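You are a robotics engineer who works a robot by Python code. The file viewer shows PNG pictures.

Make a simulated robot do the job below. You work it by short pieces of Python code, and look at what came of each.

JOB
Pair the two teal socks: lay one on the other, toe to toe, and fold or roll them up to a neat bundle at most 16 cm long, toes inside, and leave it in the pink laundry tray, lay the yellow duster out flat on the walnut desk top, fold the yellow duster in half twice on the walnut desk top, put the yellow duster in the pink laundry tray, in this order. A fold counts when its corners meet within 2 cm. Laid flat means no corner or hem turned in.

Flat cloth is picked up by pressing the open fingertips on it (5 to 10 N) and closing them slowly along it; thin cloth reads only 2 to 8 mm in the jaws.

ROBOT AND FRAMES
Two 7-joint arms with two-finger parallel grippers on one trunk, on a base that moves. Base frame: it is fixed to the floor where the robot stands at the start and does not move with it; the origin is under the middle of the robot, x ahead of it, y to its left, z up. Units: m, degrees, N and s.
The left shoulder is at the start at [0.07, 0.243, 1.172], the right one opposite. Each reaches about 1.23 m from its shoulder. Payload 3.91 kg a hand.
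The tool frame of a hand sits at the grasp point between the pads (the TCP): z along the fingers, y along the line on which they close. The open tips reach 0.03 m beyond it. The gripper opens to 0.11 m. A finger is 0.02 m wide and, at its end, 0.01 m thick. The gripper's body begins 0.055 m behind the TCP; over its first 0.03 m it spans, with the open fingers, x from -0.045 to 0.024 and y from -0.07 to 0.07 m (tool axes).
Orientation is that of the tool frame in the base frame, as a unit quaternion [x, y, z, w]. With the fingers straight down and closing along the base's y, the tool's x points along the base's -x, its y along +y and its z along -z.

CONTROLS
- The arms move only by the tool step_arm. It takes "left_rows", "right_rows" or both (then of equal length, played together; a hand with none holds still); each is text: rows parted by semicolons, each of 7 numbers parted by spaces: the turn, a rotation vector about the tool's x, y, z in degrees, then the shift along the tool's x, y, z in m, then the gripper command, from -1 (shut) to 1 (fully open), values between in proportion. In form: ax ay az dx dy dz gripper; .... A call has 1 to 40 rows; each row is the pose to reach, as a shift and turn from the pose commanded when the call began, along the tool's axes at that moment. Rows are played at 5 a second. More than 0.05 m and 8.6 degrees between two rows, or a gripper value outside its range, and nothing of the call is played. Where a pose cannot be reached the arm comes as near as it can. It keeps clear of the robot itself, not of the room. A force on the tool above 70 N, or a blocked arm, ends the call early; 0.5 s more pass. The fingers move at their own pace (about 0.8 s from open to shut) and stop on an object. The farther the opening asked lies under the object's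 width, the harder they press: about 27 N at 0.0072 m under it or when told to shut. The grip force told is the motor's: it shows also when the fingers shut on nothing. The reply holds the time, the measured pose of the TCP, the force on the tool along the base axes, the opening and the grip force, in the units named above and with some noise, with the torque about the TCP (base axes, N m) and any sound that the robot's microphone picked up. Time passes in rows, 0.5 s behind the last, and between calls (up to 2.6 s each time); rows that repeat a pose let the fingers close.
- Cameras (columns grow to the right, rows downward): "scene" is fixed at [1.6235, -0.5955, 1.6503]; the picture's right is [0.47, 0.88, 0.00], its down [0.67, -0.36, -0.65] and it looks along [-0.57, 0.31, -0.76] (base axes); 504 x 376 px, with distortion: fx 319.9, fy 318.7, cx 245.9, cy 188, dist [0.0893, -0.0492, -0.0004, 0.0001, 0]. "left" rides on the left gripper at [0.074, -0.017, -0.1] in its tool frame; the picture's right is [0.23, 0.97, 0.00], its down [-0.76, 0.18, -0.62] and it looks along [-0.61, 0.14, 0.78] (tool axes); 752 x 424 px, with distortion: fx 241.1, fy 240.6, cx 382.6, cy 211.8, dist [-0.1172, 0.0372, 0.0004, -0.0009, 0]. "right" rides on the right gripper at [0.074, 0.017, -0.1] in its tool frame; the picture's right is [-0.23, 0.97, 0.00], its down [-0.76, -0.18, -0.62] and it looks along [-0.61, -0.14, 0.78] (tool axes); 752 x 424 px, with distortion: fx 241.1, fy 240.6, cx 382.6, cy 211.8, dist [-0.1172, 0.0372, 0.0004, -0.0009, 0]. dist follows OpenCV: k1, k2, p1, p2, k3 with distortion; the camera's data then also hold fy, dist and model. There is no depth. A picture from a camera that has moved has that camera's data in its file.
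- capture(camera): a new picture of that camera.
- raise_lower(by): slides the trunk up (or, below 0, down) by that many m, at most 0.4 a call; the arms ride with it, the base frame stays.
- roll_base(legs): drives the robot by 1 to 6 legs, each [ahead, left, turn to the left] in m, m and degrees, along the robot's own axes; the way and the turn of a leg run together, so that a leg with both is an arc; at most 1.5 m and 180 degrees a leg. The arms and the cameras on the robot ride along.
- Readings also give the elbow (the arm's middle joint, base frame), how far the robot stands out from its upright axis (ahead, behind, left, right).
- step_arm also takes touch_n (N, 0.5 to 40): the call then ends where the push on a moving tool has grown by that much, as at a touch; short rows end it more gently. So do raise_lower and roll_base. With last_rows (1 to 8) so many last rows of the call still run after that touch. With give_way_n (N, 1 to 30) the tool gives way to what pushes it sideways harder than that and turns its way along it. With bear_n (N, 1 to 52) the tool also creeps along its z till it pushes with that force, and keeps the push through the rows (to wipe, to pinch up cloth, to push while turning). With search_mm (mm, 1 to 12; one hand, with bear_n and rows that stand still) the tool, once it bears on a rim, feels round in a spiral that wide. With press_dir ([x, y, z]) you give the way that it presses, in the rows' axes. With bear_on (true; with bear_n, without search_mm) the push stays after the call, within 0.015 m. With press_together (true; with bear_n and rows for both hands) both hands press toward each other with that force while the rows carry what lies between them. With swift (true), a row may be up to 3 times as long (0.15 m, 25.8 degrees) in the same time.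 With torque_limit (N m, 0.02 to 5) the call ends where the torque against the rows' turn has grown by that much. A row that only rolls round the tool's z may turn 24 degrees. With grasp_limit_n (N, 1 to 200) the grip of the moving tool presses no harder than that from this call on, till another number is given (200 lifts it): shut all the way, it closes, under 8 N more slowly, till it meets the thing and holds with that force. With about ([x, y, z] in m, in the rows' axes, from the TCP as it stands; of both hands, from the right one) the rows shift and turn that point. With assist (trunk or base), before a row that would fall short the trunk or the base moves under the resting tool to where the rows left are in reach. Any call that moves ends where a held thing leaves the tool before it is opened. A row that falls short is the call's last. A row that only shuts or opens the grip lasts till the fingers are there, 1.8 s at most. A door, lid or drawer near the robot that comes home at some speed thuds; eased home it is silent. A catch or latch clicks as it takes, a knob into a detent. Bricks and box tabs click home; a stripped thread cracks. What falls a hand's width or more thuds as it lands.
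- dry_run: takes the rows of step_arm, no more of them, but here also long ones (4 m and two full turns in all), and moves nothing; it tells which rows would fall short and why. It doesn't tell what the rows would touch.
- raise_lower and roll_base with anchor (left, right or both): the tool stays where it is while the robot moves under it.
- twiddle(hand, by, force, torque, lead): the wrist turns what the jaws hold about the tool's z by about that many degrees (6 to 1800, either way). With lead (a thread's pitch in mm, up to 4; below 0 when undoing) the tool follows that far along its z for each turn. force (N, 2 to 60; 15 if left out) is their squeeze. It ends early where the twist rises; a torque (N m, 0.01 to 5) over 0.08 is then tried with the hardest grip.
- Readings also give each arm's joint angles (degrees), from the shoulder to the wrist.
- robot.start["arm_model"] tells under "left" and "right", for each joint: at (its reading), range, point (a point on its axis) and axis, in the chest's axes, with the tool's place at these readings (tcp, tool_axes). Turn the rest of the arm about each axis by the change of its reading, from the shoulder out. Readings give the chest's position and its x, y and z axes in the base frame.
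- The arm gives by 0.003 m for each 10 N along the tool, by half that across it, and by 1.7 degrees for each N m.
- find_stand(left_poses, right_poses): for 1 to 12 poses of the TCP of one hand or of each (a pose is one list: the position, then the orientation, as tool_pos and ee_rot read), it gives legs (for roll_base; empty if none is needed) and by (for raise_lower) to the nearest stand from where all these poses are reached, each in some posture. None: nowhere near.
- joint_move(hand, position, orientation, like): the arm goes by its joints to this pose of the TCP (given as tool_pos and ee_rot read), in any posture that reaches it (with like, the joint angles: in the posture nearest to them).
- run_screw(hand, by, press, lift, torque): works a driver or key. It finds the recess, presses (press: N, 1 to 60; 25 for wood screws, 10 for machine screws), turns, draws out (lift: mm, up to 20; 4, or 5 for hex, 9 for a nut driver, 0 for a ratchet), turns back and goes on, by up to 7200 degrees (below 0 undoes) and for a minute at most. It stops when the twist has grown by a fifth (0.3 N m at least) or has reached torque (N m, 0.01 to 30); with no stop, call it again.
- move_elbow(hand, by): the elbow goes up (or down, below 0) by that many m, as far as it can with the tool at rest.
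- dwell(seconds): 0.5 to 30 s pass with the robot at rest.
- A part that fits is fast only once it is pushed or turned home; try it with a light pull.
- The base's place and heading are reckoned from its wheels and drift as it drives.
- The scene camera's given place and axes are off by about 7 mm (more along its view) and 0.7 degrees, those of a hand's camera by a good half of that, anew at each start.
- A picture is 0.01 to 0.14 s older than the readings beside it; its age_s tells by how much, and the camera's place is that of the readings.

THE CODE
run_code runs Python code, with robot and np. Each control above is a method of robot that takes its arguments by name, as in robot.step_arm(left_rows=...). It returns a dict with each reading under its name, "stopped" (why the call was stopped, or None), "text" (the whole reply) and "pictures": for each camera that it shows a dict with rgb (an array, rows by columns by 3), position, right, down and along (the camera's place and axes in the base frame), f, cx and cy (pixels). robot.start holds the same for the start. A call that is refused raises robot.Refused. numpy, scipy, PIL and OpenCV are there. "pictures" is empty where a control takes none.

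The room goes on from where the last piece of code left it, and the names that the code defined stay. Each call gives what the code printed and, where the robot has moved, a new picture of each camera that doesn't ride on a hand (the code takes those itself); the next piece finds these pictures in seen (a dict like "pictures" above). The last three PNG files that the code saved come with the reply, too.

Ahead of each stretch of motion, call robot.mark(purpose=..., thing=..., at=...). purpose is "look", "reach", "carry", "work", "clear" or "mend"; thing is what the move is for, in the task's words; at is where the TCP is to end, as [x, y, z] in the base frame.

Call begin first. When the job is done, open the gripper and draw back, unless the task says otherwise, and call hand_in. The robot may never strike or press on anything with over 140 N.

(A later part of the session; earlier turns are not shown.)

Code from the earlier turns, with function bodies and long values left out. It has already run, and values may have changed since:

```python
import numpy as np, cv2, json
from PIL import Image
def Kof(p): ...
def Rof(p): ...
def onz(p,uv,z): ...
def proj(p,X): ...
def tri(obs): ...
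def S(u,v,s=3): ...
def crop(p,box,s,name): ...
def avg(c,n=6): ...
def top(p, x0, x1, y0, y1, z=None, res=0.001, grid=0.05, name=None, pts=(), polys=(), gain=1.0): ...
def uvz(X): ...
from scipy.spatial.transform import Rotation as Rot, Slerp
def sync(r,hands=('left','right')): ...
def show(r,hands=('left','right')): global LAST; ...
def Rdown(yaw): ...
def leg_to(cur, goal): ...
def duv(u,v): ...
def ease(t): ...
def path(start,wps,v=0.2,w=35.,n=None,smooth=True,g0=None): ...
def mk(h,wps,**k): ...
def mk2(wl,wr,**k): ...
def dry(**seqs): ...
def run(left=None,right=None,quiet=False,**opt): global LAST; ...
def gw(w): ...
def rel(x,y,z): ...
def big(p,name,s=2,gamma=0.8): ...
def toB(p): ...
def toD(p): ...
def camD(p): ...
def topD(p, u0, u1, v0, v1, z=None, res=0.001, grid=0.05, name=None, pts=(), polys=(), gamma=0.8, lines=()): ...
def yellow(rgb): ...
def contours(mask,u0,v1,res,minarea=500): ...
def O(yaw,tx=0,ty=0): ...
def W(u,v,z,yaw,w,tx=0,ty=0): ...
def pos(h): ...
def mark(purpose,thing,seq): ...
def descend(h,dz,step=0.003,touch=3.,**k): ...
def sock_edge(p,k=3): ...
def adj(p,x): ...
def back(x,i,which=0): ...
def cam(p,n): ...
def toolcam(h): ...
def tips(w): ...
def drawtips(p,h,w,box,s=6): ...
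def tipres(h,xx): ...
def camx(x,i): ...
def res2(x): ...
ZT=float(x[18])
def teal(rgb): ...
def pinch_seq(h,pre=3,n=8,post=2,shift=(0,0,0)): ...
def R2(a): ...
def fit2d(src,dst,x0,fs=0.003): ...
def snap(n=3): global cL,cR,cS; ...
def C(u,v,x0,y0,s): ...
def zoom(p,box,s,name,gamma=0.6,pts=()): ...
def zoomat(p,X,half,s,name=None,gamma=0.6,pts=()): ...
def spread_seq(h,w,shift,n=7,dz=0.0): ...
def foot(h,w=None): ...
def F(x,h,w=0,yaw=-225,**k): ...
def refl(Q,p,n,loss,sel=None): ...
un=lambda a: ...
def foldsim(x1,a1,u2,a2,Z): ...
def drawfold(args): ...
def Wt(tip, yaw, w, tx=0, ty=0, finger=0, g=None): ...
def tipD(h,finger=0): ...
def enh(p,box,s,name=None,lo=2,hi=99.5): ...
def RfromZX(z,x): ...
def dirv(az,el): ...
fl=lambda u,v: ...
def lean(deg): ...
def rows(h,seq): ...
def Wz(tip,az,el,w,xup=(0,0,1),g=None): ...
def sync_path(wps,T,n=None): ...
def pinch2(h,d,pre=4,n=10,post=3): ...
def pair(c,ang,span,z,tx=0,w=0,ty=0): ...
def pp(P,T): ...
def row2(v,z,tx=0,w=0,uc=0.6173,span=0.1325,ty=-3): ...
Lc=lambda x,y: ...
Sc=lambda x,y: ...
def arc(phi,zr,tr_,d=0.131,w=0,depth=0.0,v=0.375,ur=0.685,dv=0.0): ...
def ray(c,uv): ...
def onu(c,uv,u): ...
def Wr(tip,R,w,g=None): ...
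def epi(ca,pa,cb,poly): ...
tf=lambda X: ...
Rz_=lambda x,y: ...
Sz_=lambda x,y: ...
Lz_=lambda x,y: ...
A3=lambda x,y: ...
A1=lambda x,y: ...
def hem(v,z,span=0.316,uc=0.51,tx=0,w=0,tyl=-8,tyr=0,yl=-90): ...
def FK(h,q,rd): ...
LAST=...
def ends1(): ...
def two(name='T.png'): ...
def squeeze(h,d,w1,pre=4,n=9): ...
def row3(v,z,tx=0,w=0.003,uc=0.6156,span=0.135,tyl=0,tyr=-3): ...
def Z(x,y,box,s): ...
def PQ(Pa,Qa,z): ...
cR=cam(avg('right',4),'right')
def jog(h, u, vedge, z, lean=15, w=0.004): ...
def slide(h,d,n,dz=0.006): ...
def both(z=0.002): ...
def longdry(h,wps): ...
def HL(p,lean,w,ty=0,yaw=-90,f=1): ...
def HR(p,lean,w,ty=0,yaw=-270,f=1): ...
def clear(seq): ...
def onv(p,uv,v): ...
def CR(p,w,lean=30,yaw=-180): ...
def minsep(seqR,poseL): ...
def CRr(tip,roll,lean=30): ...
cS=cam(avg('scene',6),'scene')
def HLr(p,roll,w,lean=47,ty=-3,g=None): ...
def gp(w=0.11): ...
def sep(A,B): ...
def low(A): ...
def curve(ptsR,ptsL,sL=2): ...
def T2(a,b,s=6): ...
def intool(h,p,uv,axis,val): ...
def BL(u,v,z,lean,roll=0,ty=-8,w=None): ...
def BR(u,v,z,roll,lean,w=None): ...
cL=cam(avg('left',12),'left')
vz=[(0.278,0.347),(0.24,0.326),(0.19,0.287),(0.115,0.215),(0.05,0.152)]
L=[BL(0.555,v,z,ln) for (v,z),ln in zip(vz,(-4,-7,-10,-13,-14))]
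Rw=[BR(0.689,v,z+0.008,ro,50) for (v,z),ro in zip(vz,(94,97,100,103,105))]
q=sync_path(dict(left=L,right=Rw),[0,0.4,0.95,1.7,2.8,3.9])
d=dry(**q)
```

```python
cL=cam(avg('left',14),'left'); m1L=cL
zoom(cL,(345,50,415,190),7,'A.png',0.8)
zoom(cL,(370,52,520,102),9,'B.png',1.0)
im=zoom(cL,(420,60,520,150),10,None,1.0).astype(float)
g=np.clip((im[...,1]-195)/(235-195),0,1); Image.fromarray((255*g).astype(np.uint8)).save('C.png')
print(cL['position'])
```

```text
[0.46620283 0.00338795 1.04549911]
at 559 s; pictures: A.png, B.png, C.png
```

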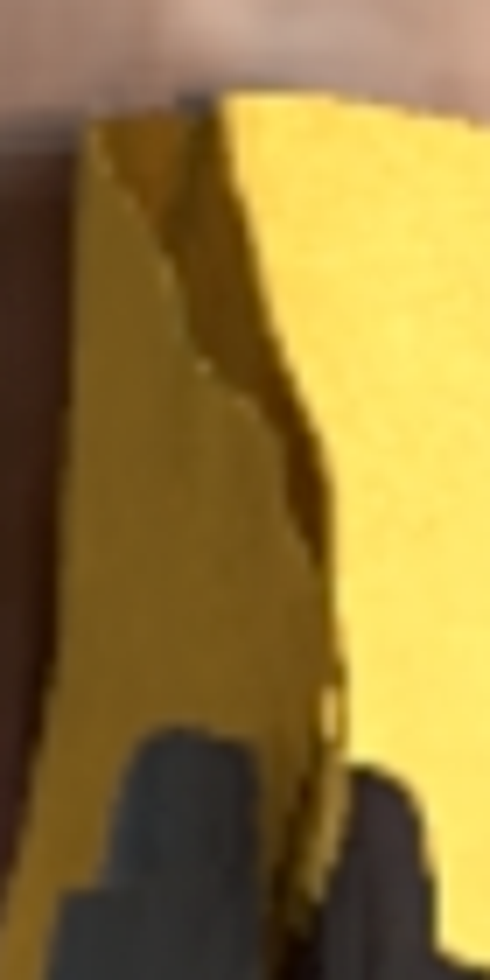

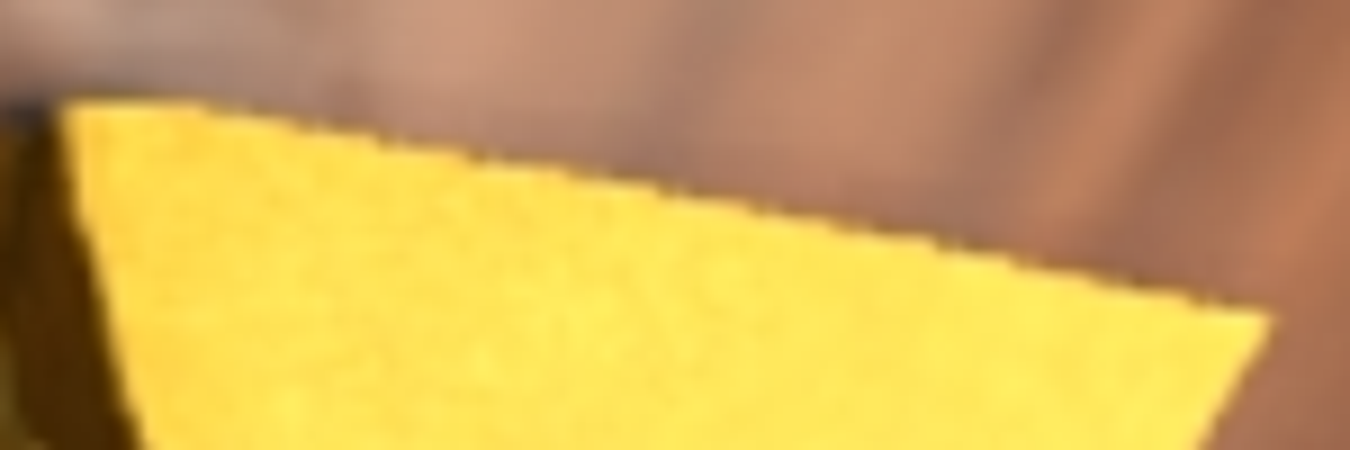

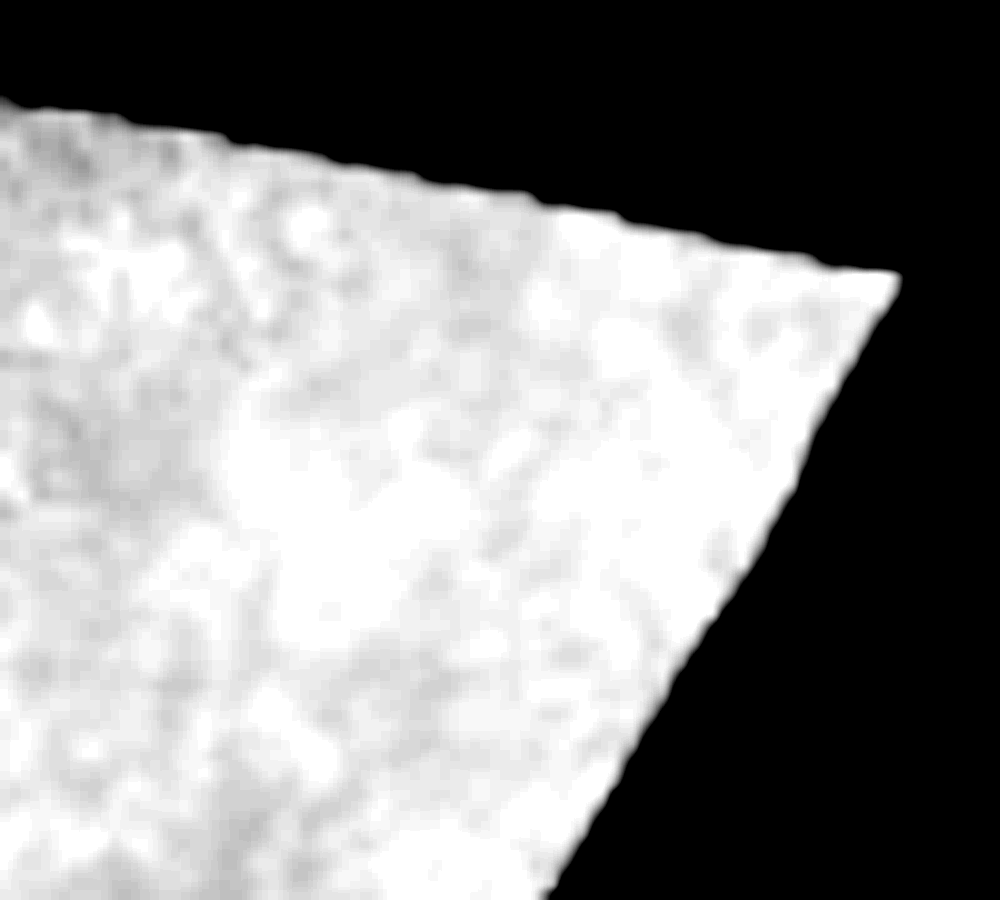

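```python
bA=(345,50)
for nm,xy in dict(outer=(88,125),outer2=(180,115),inner=(220,97),inner2=(320,97)).items():
    print(nm,[np.round(onz(cL,[Z(*xy,bA,7)],ZT+z)[0],4).tolist() for z in (0.001,0.008,0.016)])
for nm,pts in dict(outer=[(88,125),(140,200),(180,290),(200,365),(255,410),(290,520),(320,590),(330,700)],inner=[(320,97),(220,97),(240,200),(275,340),(320,440),(335,560),(345,700)]).items():
    for u in (0.526,0.531,0.536):
        print(nm,u,[tuple(np.round(onu(cL,[Z(*xy,bA,7)],u)[0][1:]-[0,ZT],3).tolist()) for xy in pts])
cR=cam(avg('right',8),'right'); big(cR,'R.png',2,0.7)
```

```text
outer [[0.5421, 0.0556, 0.7823], [0.5401, 0.0542, 0.7893], [0.5378, 0.0526, 0.7973]]
outer2 [[0.5382, 0.0686, 0.7823], [0.5363, 0.0669, 0.7893], [0.5341, 0.0649, 0.7973]]
inner [[0.5346, 0.0739, 0.7823], [0.5328, 0.072, 0.7893], [0.5307, 0.0699, 0.7973]]
inner2 [[0.5317, 0.0887, 0.7823], [0.5299, 0.0864, 0.7893], [0.5279, 0.0838, 0.7973]]
Traceback (most recent call last):
  File "code248", line 6, in <module>
    print(nm,u,[tuple(np.round(onu(cL,[Z(*xy,bA,7)],u)[0][1:]-[0,ZT],3).tolist()) for xy in pts])
                               ~~~~~~~~~~~~~~~~~~~~~~~~~~^^^^
IndexError: invalid index to scalar variable.
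at 559 s; pictures: none, as the robot has not moved
```

```python
L=[BL(0.555,0.105,0.144,10),BL(0.555,0.162,0.112,30,2,-7),BL(0.555,0.202,0.065,42,5,-5),BL(0.555,0.219,0.028,46,6,-4)]
Rw=[BR(0.689,0.108,0.153,78,49),BR(0.689,0.170,0.119,50,44),BR(0.689,0.213,0.069,25,37),BR(0.689,0.232,0.029,10,32)]
q=sync_path(dict(left=L,right=Rw),[0,0.9,1.8,2.7,3.5])
print(sep(q['left'],q['right']).min(),low(q['left']).min(),low(q['right']).min())
d=dry(**q)
if 'every row' in d['text']:
    mark('work','yellow duster',q['left'])
    r=run(**q); print(tipD('left')-[0,0,ZT],tipD('right')-[0,0,ZT],toD(np.array(r['left_elbow'])),toD(np.array(r['right_elbow'])))
    snap(6)
    big(cL,'L.png',2,1.3); big(cR,'R.png',2,0.7); zoomat(cS,[0.60,0.18,ZT+0.02],60,8,'S.png',0.8)
```

```text
0.085 0.018 0.022
DRY every row is in reach
t 563.9 stopped: None | base [0.4954, -0.8486, 71.3]
  left [0.9092, -0.2941, 0.8302] F [-0.6, 0.0, -0.1] w 0.003 g 27.1 q [70.0, 5.1, -89.5, 73.8, 114.3, -96.6, -28.5] elb [0.4432, -0.2176, 1.043]
  right [1.047, -0.3534, 0.8345] F [-0.8, 1.5, 0.0] w 0.0025 g 25.5 q [55.7, 71.8, -74.7, 111.9, -79.0, 58.6, 20.2] elb [1.2825, -0.8607, 1.1233]
   ["left joints allow a turn about the tool's z of: [140.0, -220.0]", "right joints allow a turn about the tool's z of: [150.0, -190.0]", 'stops so far: 1']
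[0.55571489 0.21940686 0.02794667] [0.68800132 0.23006765 0.02774718] [0.08894975 0.1600144  1.043     ] [ 1.09290831 -0.17175254  1.1233    ]
at 564 s; pictures: scene, L.png, R.png, S.png
```

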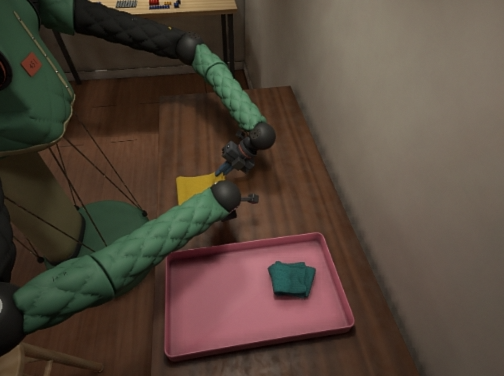

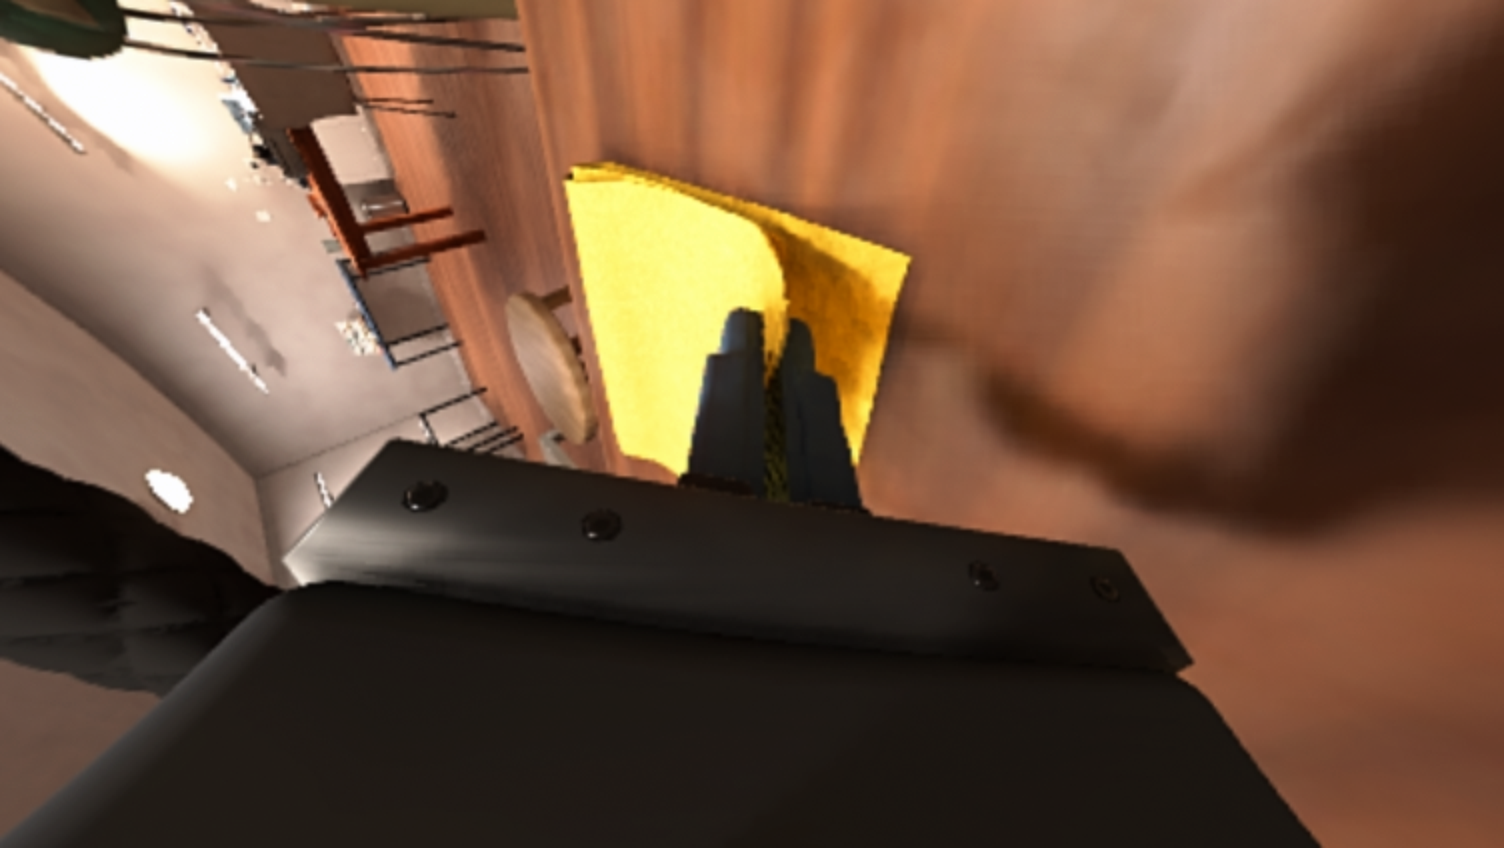

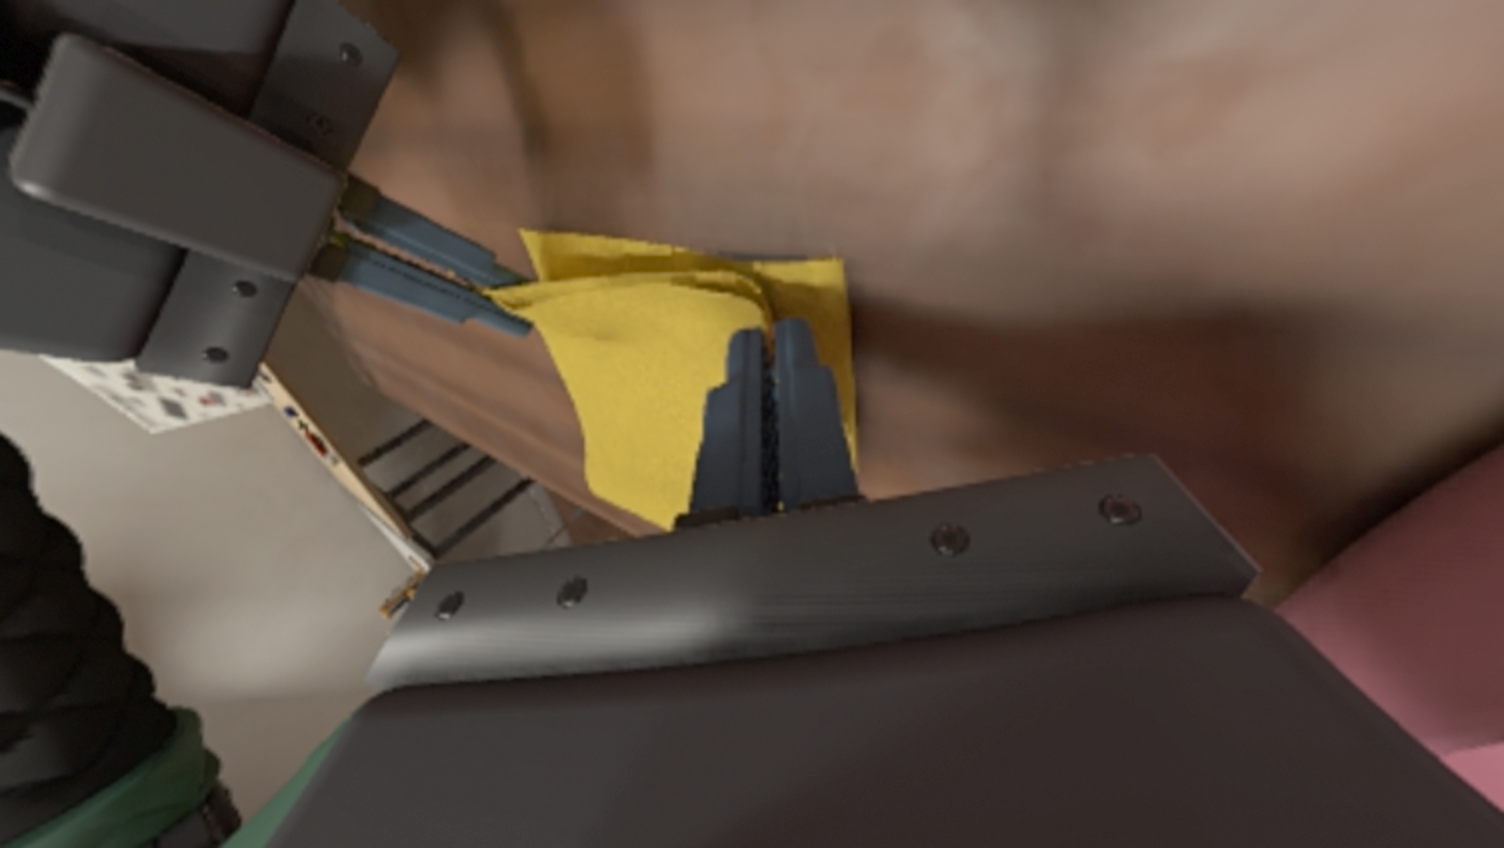

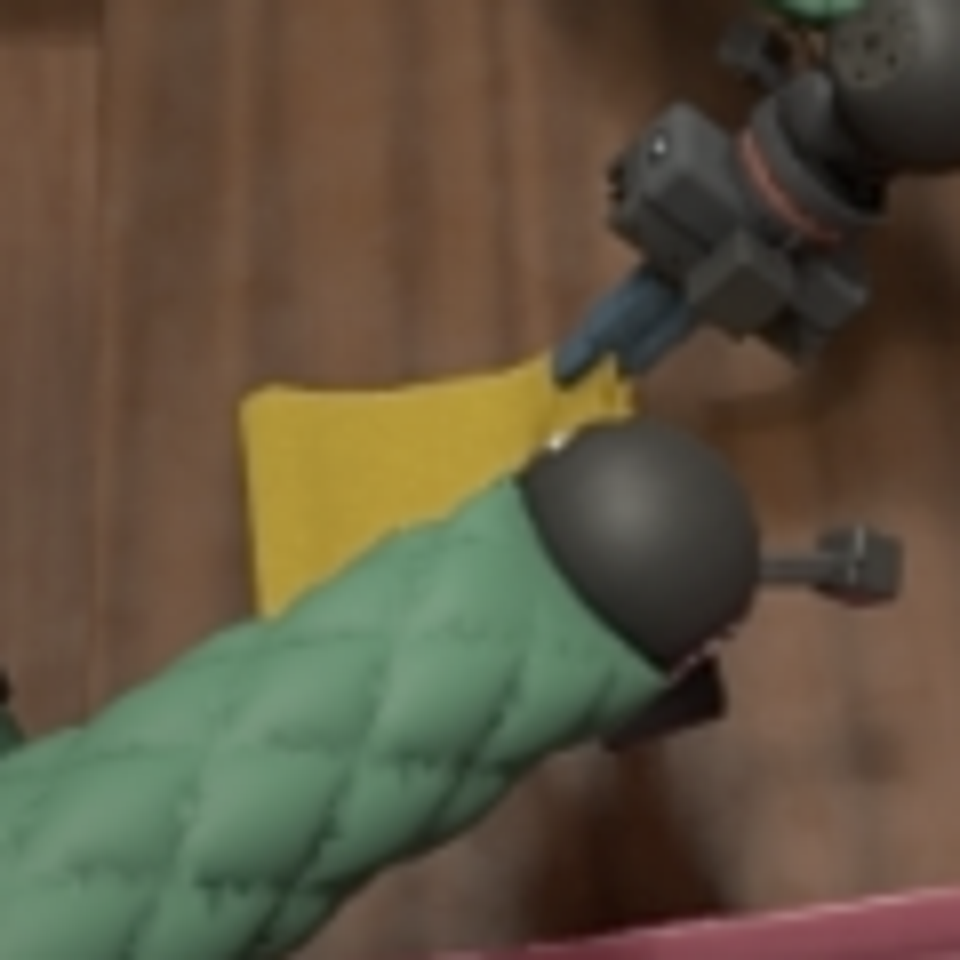

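```python
cL=cam(avg('left',10),'left')
bL=(275,70,465,200); bR=(230,105,435,195)
zoom(cL,bL,7,'L.png',2.0); zoom(cR,bR,7,'R.png',0.8)
topD(cL,0.49,0.60,0.04,0.28,z=ZT+0.002,res=0.0002,gamma=2.0,grid=0.01,name='A.png')
print('L3',tri([(cL,Z(911,259,(0,0),2)),(cR,Z(519,228,(0,0),2))]),onz(cL,[Z(911,259,(0,0),2)],ZT+0.002))
print('crease',[np.round(onz(cR,[Z(843,259,(0,0),2)],ZT+z),4) for z in (0.002,0.008)])
```

```text
L3 (array([0.52413991, 0.24736717, 0.78106084]), [0.0012443976866154027, 0.0012443976866154621]) [[0.52341539 0.24708217 0.78328474]]
crease [array([[0.7008, 0.255 , 0.7833]]), array([[0.7034, 0.2573, 0.7893]])]
at 564 s; pictures: L.png, R.png, A.png
```

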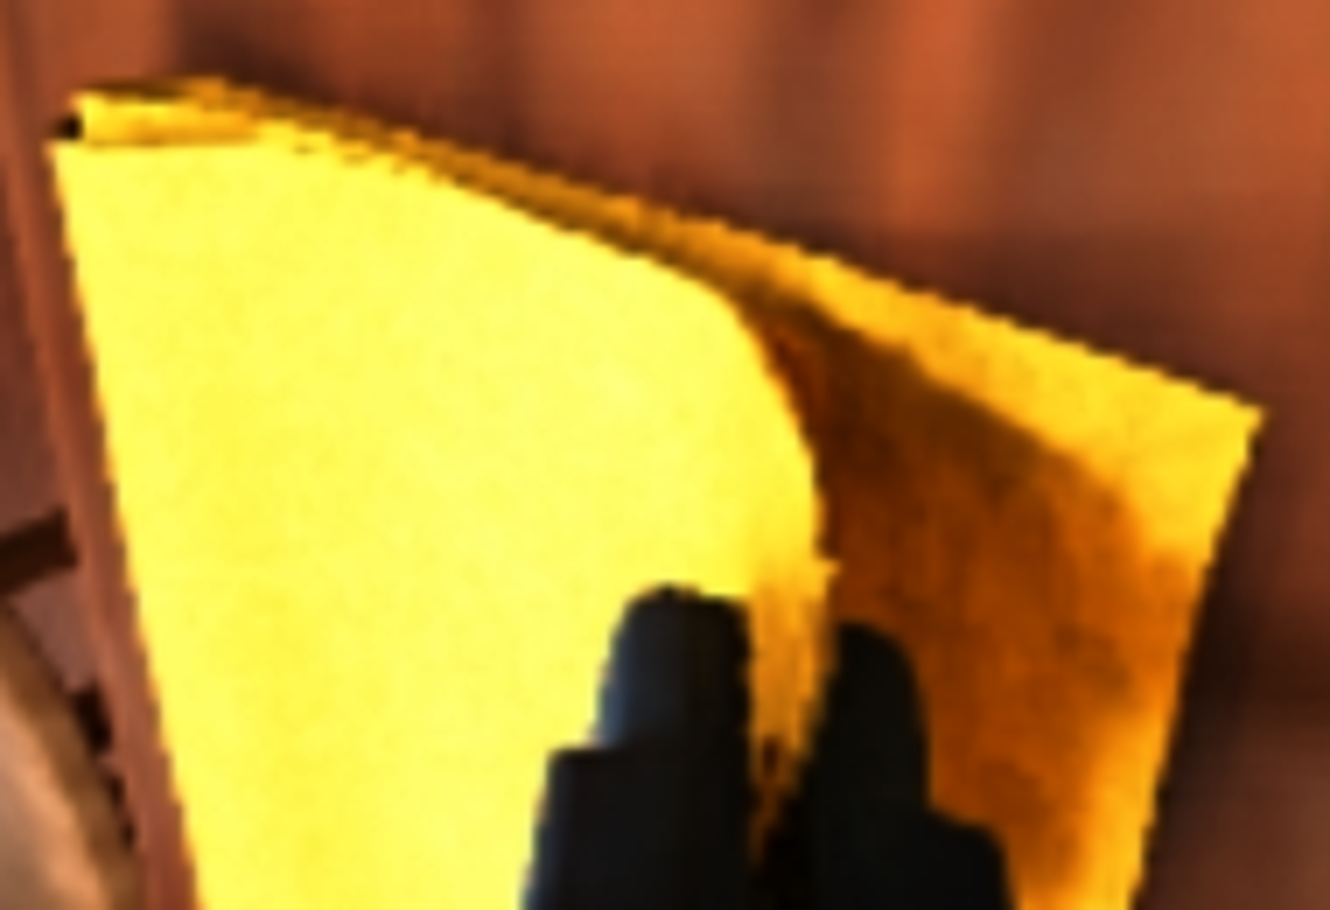

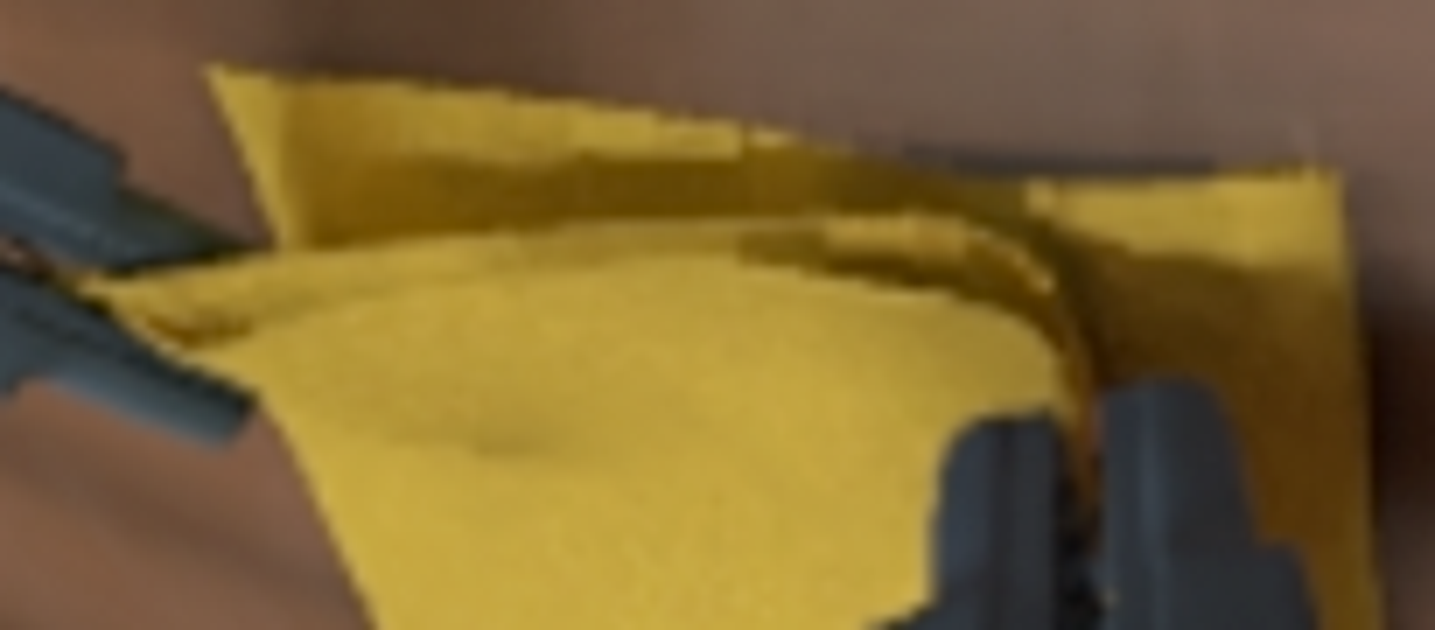

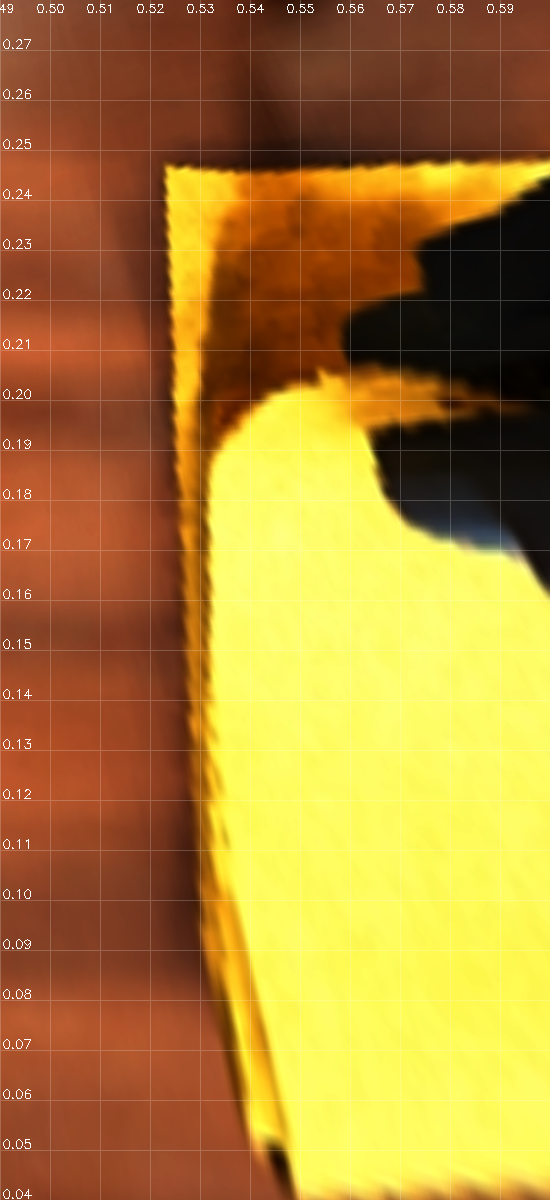

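```python
def BLf(u,v,z,w,lean=47,roll=6): return HLr([u,v,z],roll,w,lean=lean,ty=-4)
def BRf(u,v,z,w,lean=32,roll=4):
    R=O(-180,tx=lean)*Rot.from_euler('z',-roll,degrees=True); return (toB([u,v,ZT+z])-R.apply([0,w/2,0.03]),R,gw(w))
L=[BL(0.555,0.2245,0.0135,47,6,-4)]; Rw=[BR(0.690,0.239,0.0135,4,32)]
q=sync_path(dict(left=L,right=Rw),[0,0.7])
L2_=[BLf(0.555,0.2255,0.0128,0.008),BLf(0.555,0.2265,0.0128,0.016),BLf(0.555,0.231,0.0128,0.022),BLf(0.555,0.240,0.013,0.024),BLf(0.555,0.251,0.014,0.026),BLf(0.555,0.263,0.017,0.028),BLf(0.555,0.275,0.023,0.03),BLf(0.555,0.282,0.028,0.03)]
R2_=[BRf(0.692,0.239,0.0128,0.008),BRf(0.696,0.239,0.0128,0.016),BRf(0.703,0.239,0.0128,0.022),BRf(0.712,0.239,0.012,0.024),BRf(0.722,0.239,0.011,0.024),BRf(0.731,0.239,0.014,0.024),BRf(0.735,0.239,0.024,0.024),BRf(0.736,0.239,0.032,0.024)]
def rim(A):
    out=[]
    for a in A:
        X=np.array([toD(x) for x in a[0]+a[1].apply(gp((a[2]+1)*0.055))]); 
        out.append(np.min(np.hypot(np.maximum(0.826-X[:,0],0),np.maximum(X[:,2]-0.831,0))))
    return np.round(out,3)
print(low(q['left']+L2_),low(q['right']+R2_),rim(q['right']+R2_))
mark('work','yellow duster',q['left'])
r=run(**q); print(tipD('left')-[0,0,ZT],tipD('right')-[0,0,ZT])
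```

```text
[0.017 0.014 0.011 0.007 0.005 0.003 0.003 0.003 0.003 0.003 0.004 0.007
 0.013 0.018] [0.021 0.018 0.014 0.011 0.008 0.007 0.006 0.006 0.006 0.005 0.004 0.007
 0.017 0.025] [0.029 0.028 0.028 0.028 0.027 0.026 0.028 0.03  0.025 0.017 0.007 0.004
 0.014 0.022]
t 565.4 stopped: None | base [0.4954, -0.8486, 71.3]
  left [0.9114, -0.2893, 0.8166] F [0.6, -0.1, 2.2] w 0.0028 g 26.9 q [69.1, 4.2, -89.7, 71.2, 114.3, -97.8, -30.2] elb [0.4506, -0.2259, 1.036]
  right [1.0509, -0.3465, 0.8191] F [-0.7, 0.1, 1.0] w 0.0025 g 25.2 q [55.0, 70.9, -75.0, 110.2, -79.0, 57.7, 24.5] elb [1.2804, -0.8535, 1.1122]
   ["left joints allow a turn about the tool's z of: [140.0, -220.0]", "right joints allow a turn about the tool's z of: [150.0, -190.0]", 'stops so far: 1']
[0.55596291 0.22426388 0.01474531] [0.68933174 0.2380419  0.01240223]
at 565 s; pictures: scene
```

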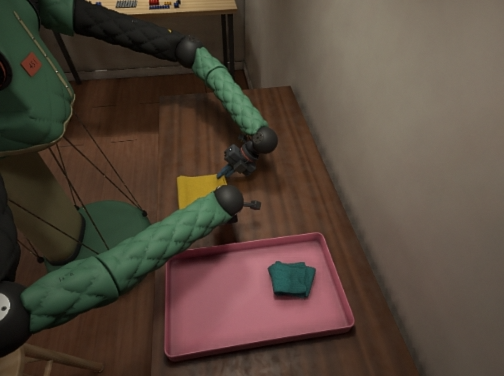

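```python
L2_=[BLf(0.555,0.2255,0.0145,0.008),BLf(0.555,0.2265,0.015,0.016),BLf(0.555,0.231,0.015,0.022),BLf(0.555,0.240,0.015,0.022),BLf(0.555,0.251,0.015,0.026),BLf(0.555,0.263,0.018,0.026),BLf(0.554,0.274,0.026,0.03,44),BLf(0.553,0.281,0.037,0.03,40),BLf(0.552,0.283,0.044,0.03,38)]
R2_=[BRf(0.692,0.239,0.0135,0.008),BRf(0.696,0.239,0.0135,0.016,31),BRf(0.702,0.239,0.0135,0.022,29),BRf(0.710,0.239,0.014,0.022,26),BRf(0.718,0.239,0.017,0.026,23),BRf(0.723,0.238,0.026,0.026,20),BRf(0.724,0.236,0.040,0.03,17),BRf(0.722,0.232,0.054,0.03,14),BRf(0.720,0.229,0.062,0.03,12)]
print(low(L2_),low(R2_),rim(R2_))
robot.mark(purpose='clear',thing='yellow duster',at=[round(float(x),4) for x in L2_[-1][0]])
r=run(left=L2_,right=R2_); print(tipD('left',1)-[0,0,ZT],tipD('right',1)-[0,0,ZT])
snap(6)
big(cL,'L.png',2,1.5); big(cR,'R.png',2,0.7)
topD(cL,0.49,0.58,0.19,0.28,z=ZT+0.003,res=0.0001,gamma=2.0,grid=0.01,name='A.png')
```

```text
[0.004 0.005 0.005 0.005 0.005 0.008 0.016 0.028 0.035] [0.007 0.007 0.007 0.008 0.012 0.022 0.036 0.051 0.059] [0.029 0.031 0.03  0.027 0.029 0.04  0.059 0.078 0.089]
t 567.7 stopped: None | base [0.4954, -0.8487, 71.3]
  left [0.9214, -0.2447, 0.8581] F [-0.2, 0.6, -0.1] w 0.0298 g 0.1 q [73.7, 4.8, -89.2, 71.6, 110.3, -96.3, -30.4] elb [0.4485, -0.2088, 1.0768]
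  right [1.0551, -0.3585, 0.8744] F [-0.3, 0.0, 0.4] w 0.0304 g 0.0 q [62.5, 70.5, -76.1, 117.4, -95.9, 74.0, 41.5] elb [1.2831, -0.8348, 1.1366]
   ["left joints allow a turn about the tool's z of: [140.0, -230.0]", "right joints allow a turn about the tool's z of: [130.0, -210.0]", 'stops so far: 1']
[0.55313647 0.28478144 0.04419432] [0.72167065 0.22918725 0.06059868]
at 568 s; pictures: scene, L.png, R.png, A.png
```

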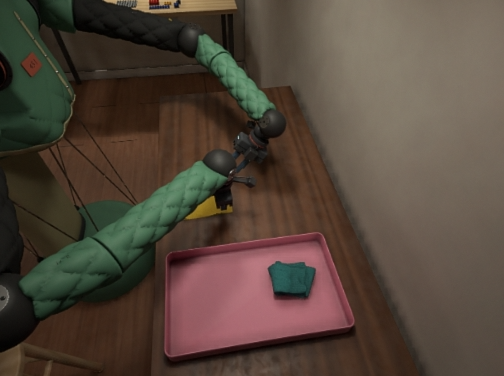

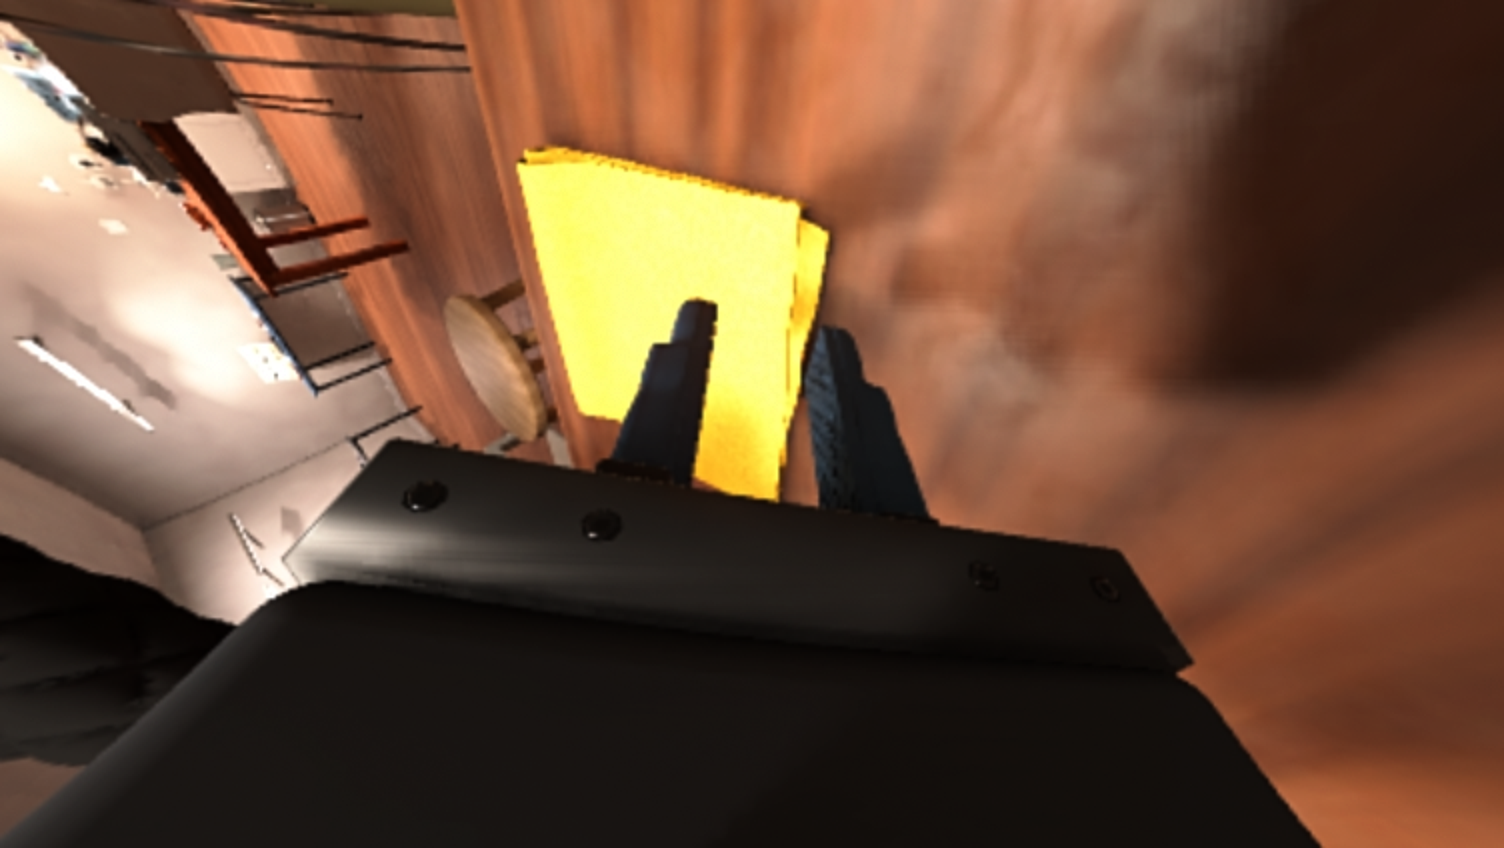

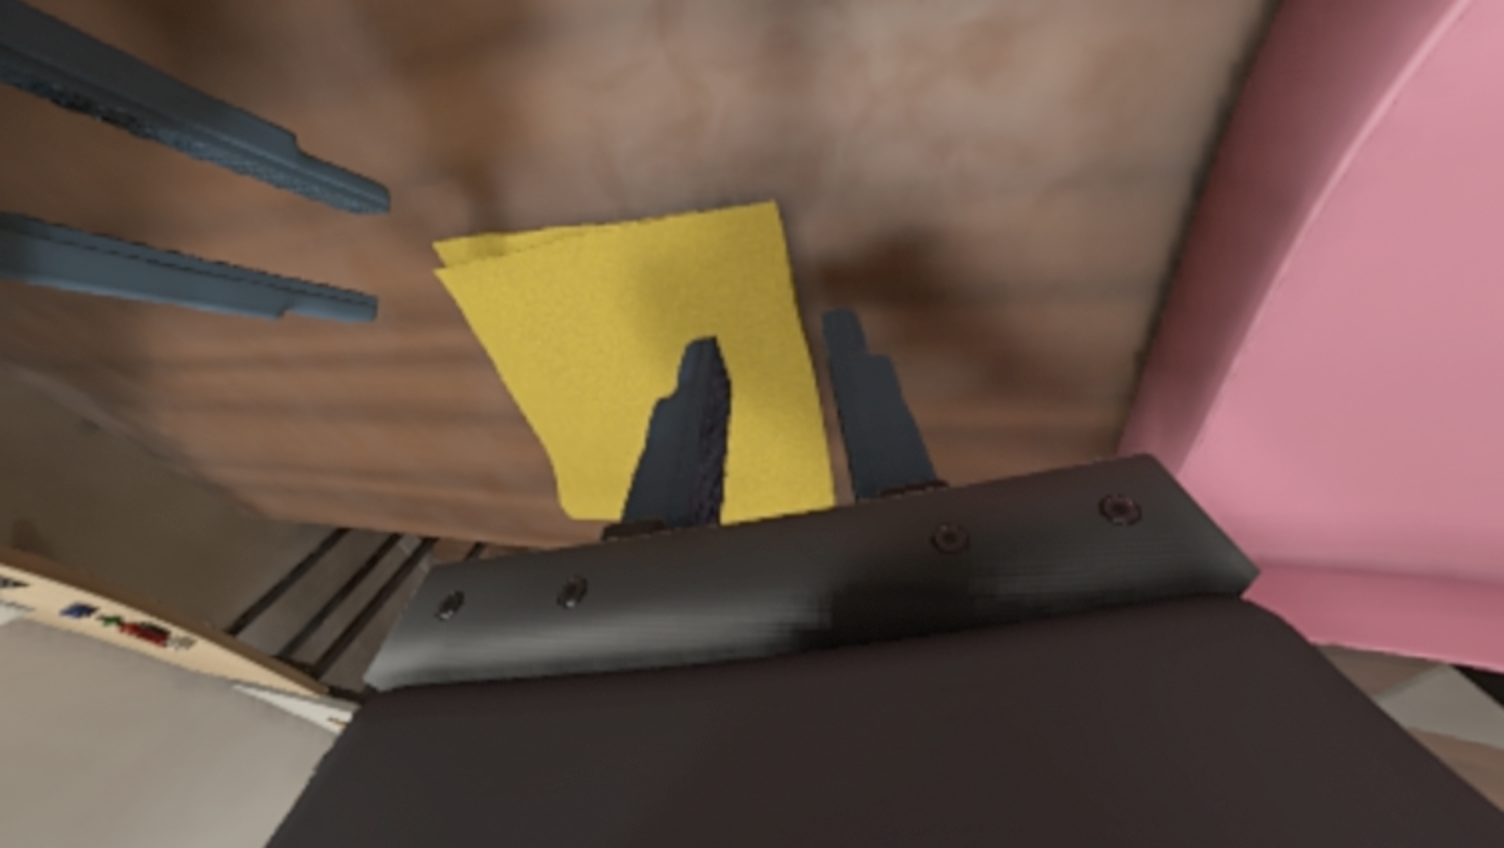

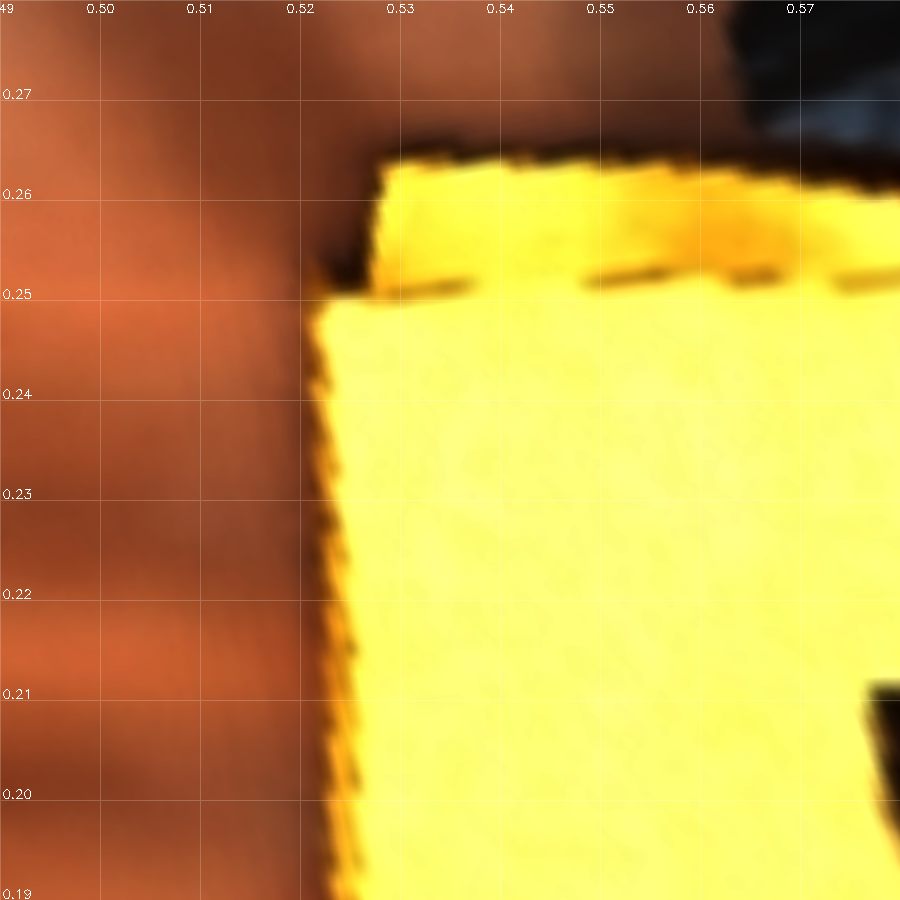

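```python
cL=cam(avg('left',14),'left'); n1L,n1R=cL,cR
zoom(cL,(250,65,320,100),18,'A.png',1.6)
zoom(cL,(375,85,425,135),18,'B.png',1.2)
topD(cR,0.50,0.73,0.17,0.29,z=ZT+0.005,res=0.0002,gamma=0.9,grid=0.01,name='C.png')
print(cL['position'],cR['position'])
```

```text
[0.46949689 0.34722144 0.93657339] [0.74661545 0.30186214 0.97117977]
at 568 s; pictures: A.png, B.png, C.png
```

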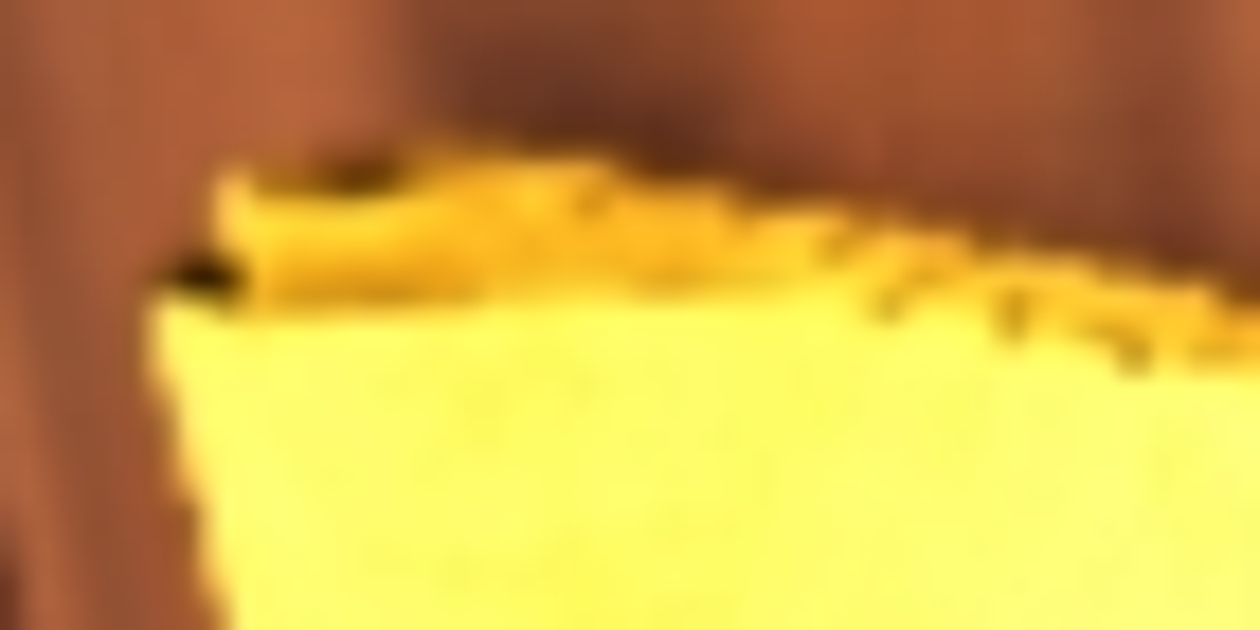

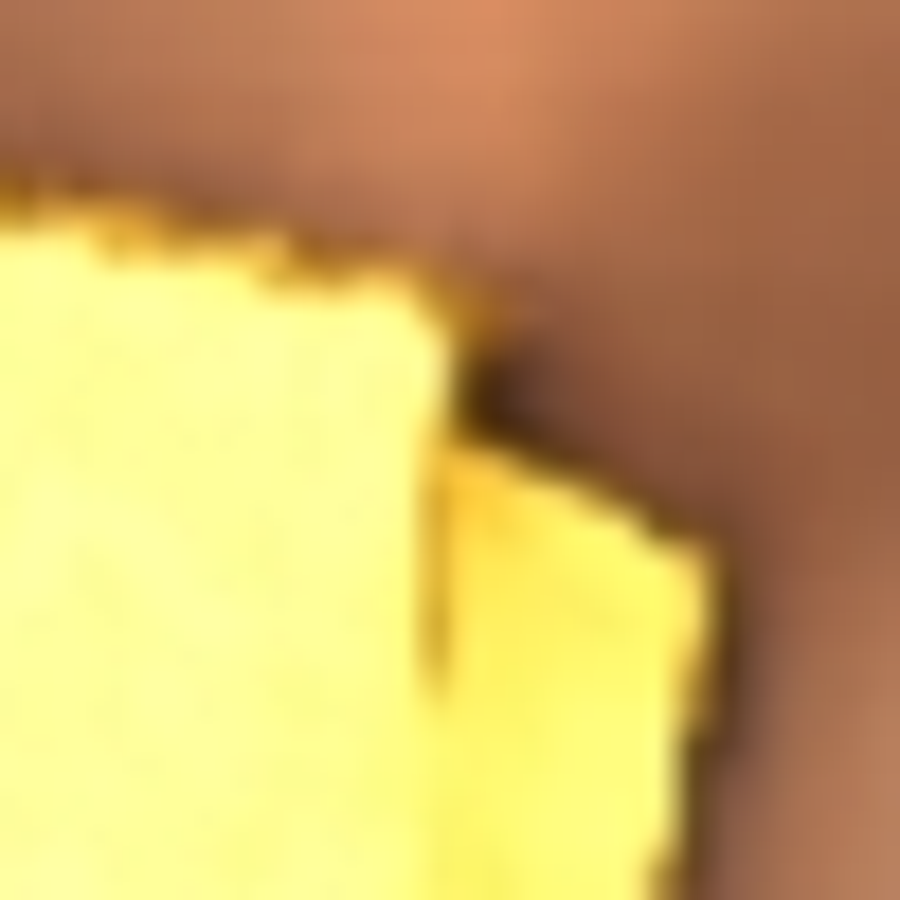

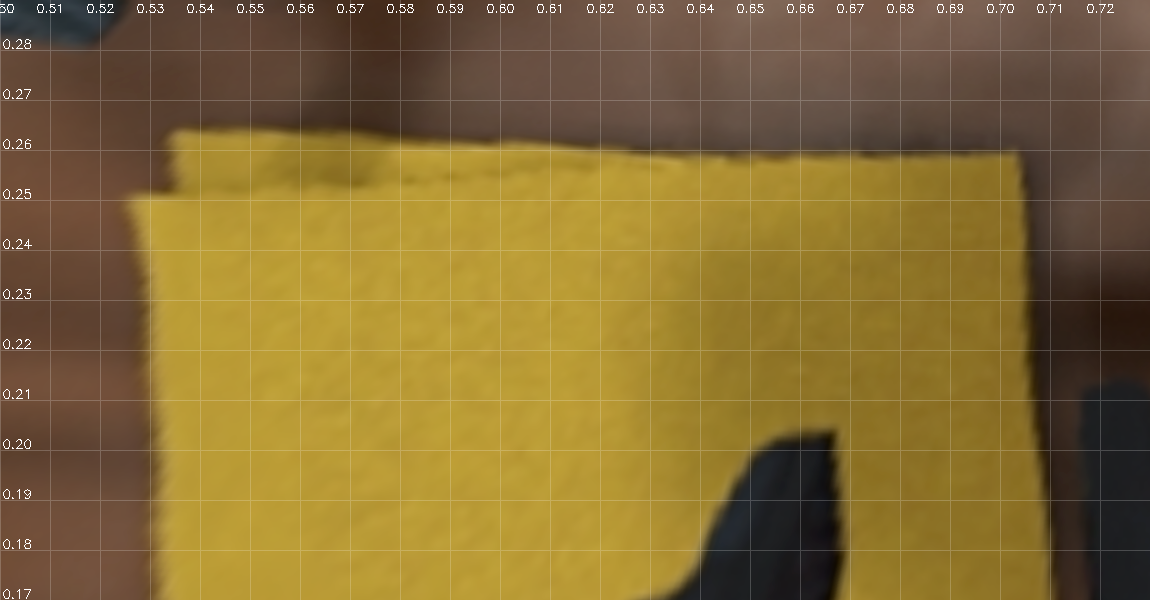

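```python
TYL,TYR=-8,12
def SL(u,v,z,lean,w=None,f=0): return Wt([u,v,ZT+z],-90,w or 0,tx=lean,ty=TYL,finger=f,g=(-1.0 if w is None else None))
def SR(u,v,z,lean,w=None,f=0): return Wt([u,v,ZT+z],-90,w or 0,tx=lean,ty=TYR,finger=f,g=(-1.0 if w is None else None))
sync(LAST,('left','right'))
L=[SL(0.553,0.18,0.085,8,0.04),SL(0.557,0.085,0.06,-25,0.045)]
Rw=[Wt([0.712,0.165,ZT+0.085],-130,0.04,tx=-3,ty=10),SR(0.694,0.085,0.06,-25,0.045)]
q=sync_path(dict(left=L,right=Rw),[0,1.5,2.9])
print(sep(q['left'],q['right']),low(q['left']).min(),low(q['right']).min())
dry(**q)
UL,UR=0.892,1.027
longdry('left',[L[1],SL(0.557,0.07,0.015,-35,0.04),SL(0.557,0.15,0.12,-20),SL(0.56,0.22,0.19,-5),SL(0.7,0.1,0.24,0),SL(UL,-0.02,0.2,0),SL(UL,-0.02,0.11,0),SL(UL,0.1,0.08,25),SL(UL,0.2,0.03,25),SL(UL,0.245,0.018,25)])
longdry('right',[Rw[1],SR(0.694,0.07,0.015,-35,0.04),SR(0.694,0.15,0.12,-20),SR(0.695,0.22,0.19,-5),SR(0.835,0.1,0.24,0),SR(UR,-0.02,0.2,0),SR(UR,-0.02,0.11,0),SR(UR,0.1,0.08,25),SR(UR,0.2,0.03,25),SR(UR,0.245,0.018,25)])
```

```text
[0.076 0.075 0.073 0.072 0.072 0.065 0.058 0.052 0.047 0.044 0.04  0.038
 0.036 0.035 0.033 0.033 0.033] 0.039 0.044
DRY every row is in reach
left left hand would fall short: row 6, 7, 8, 9, 10 (row 6: the arm would meet the other arm; short by 0.052 m and 0.0 degrees; no clear posture reaches the last pose from here; it does with the base 0.0 m ahead and -0.1 to the left and the trunk moved by -0.3; with assist the robot looks for a place from which the rows are in reach)
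right every row is in reach
at 568 s; pictures: scene
```

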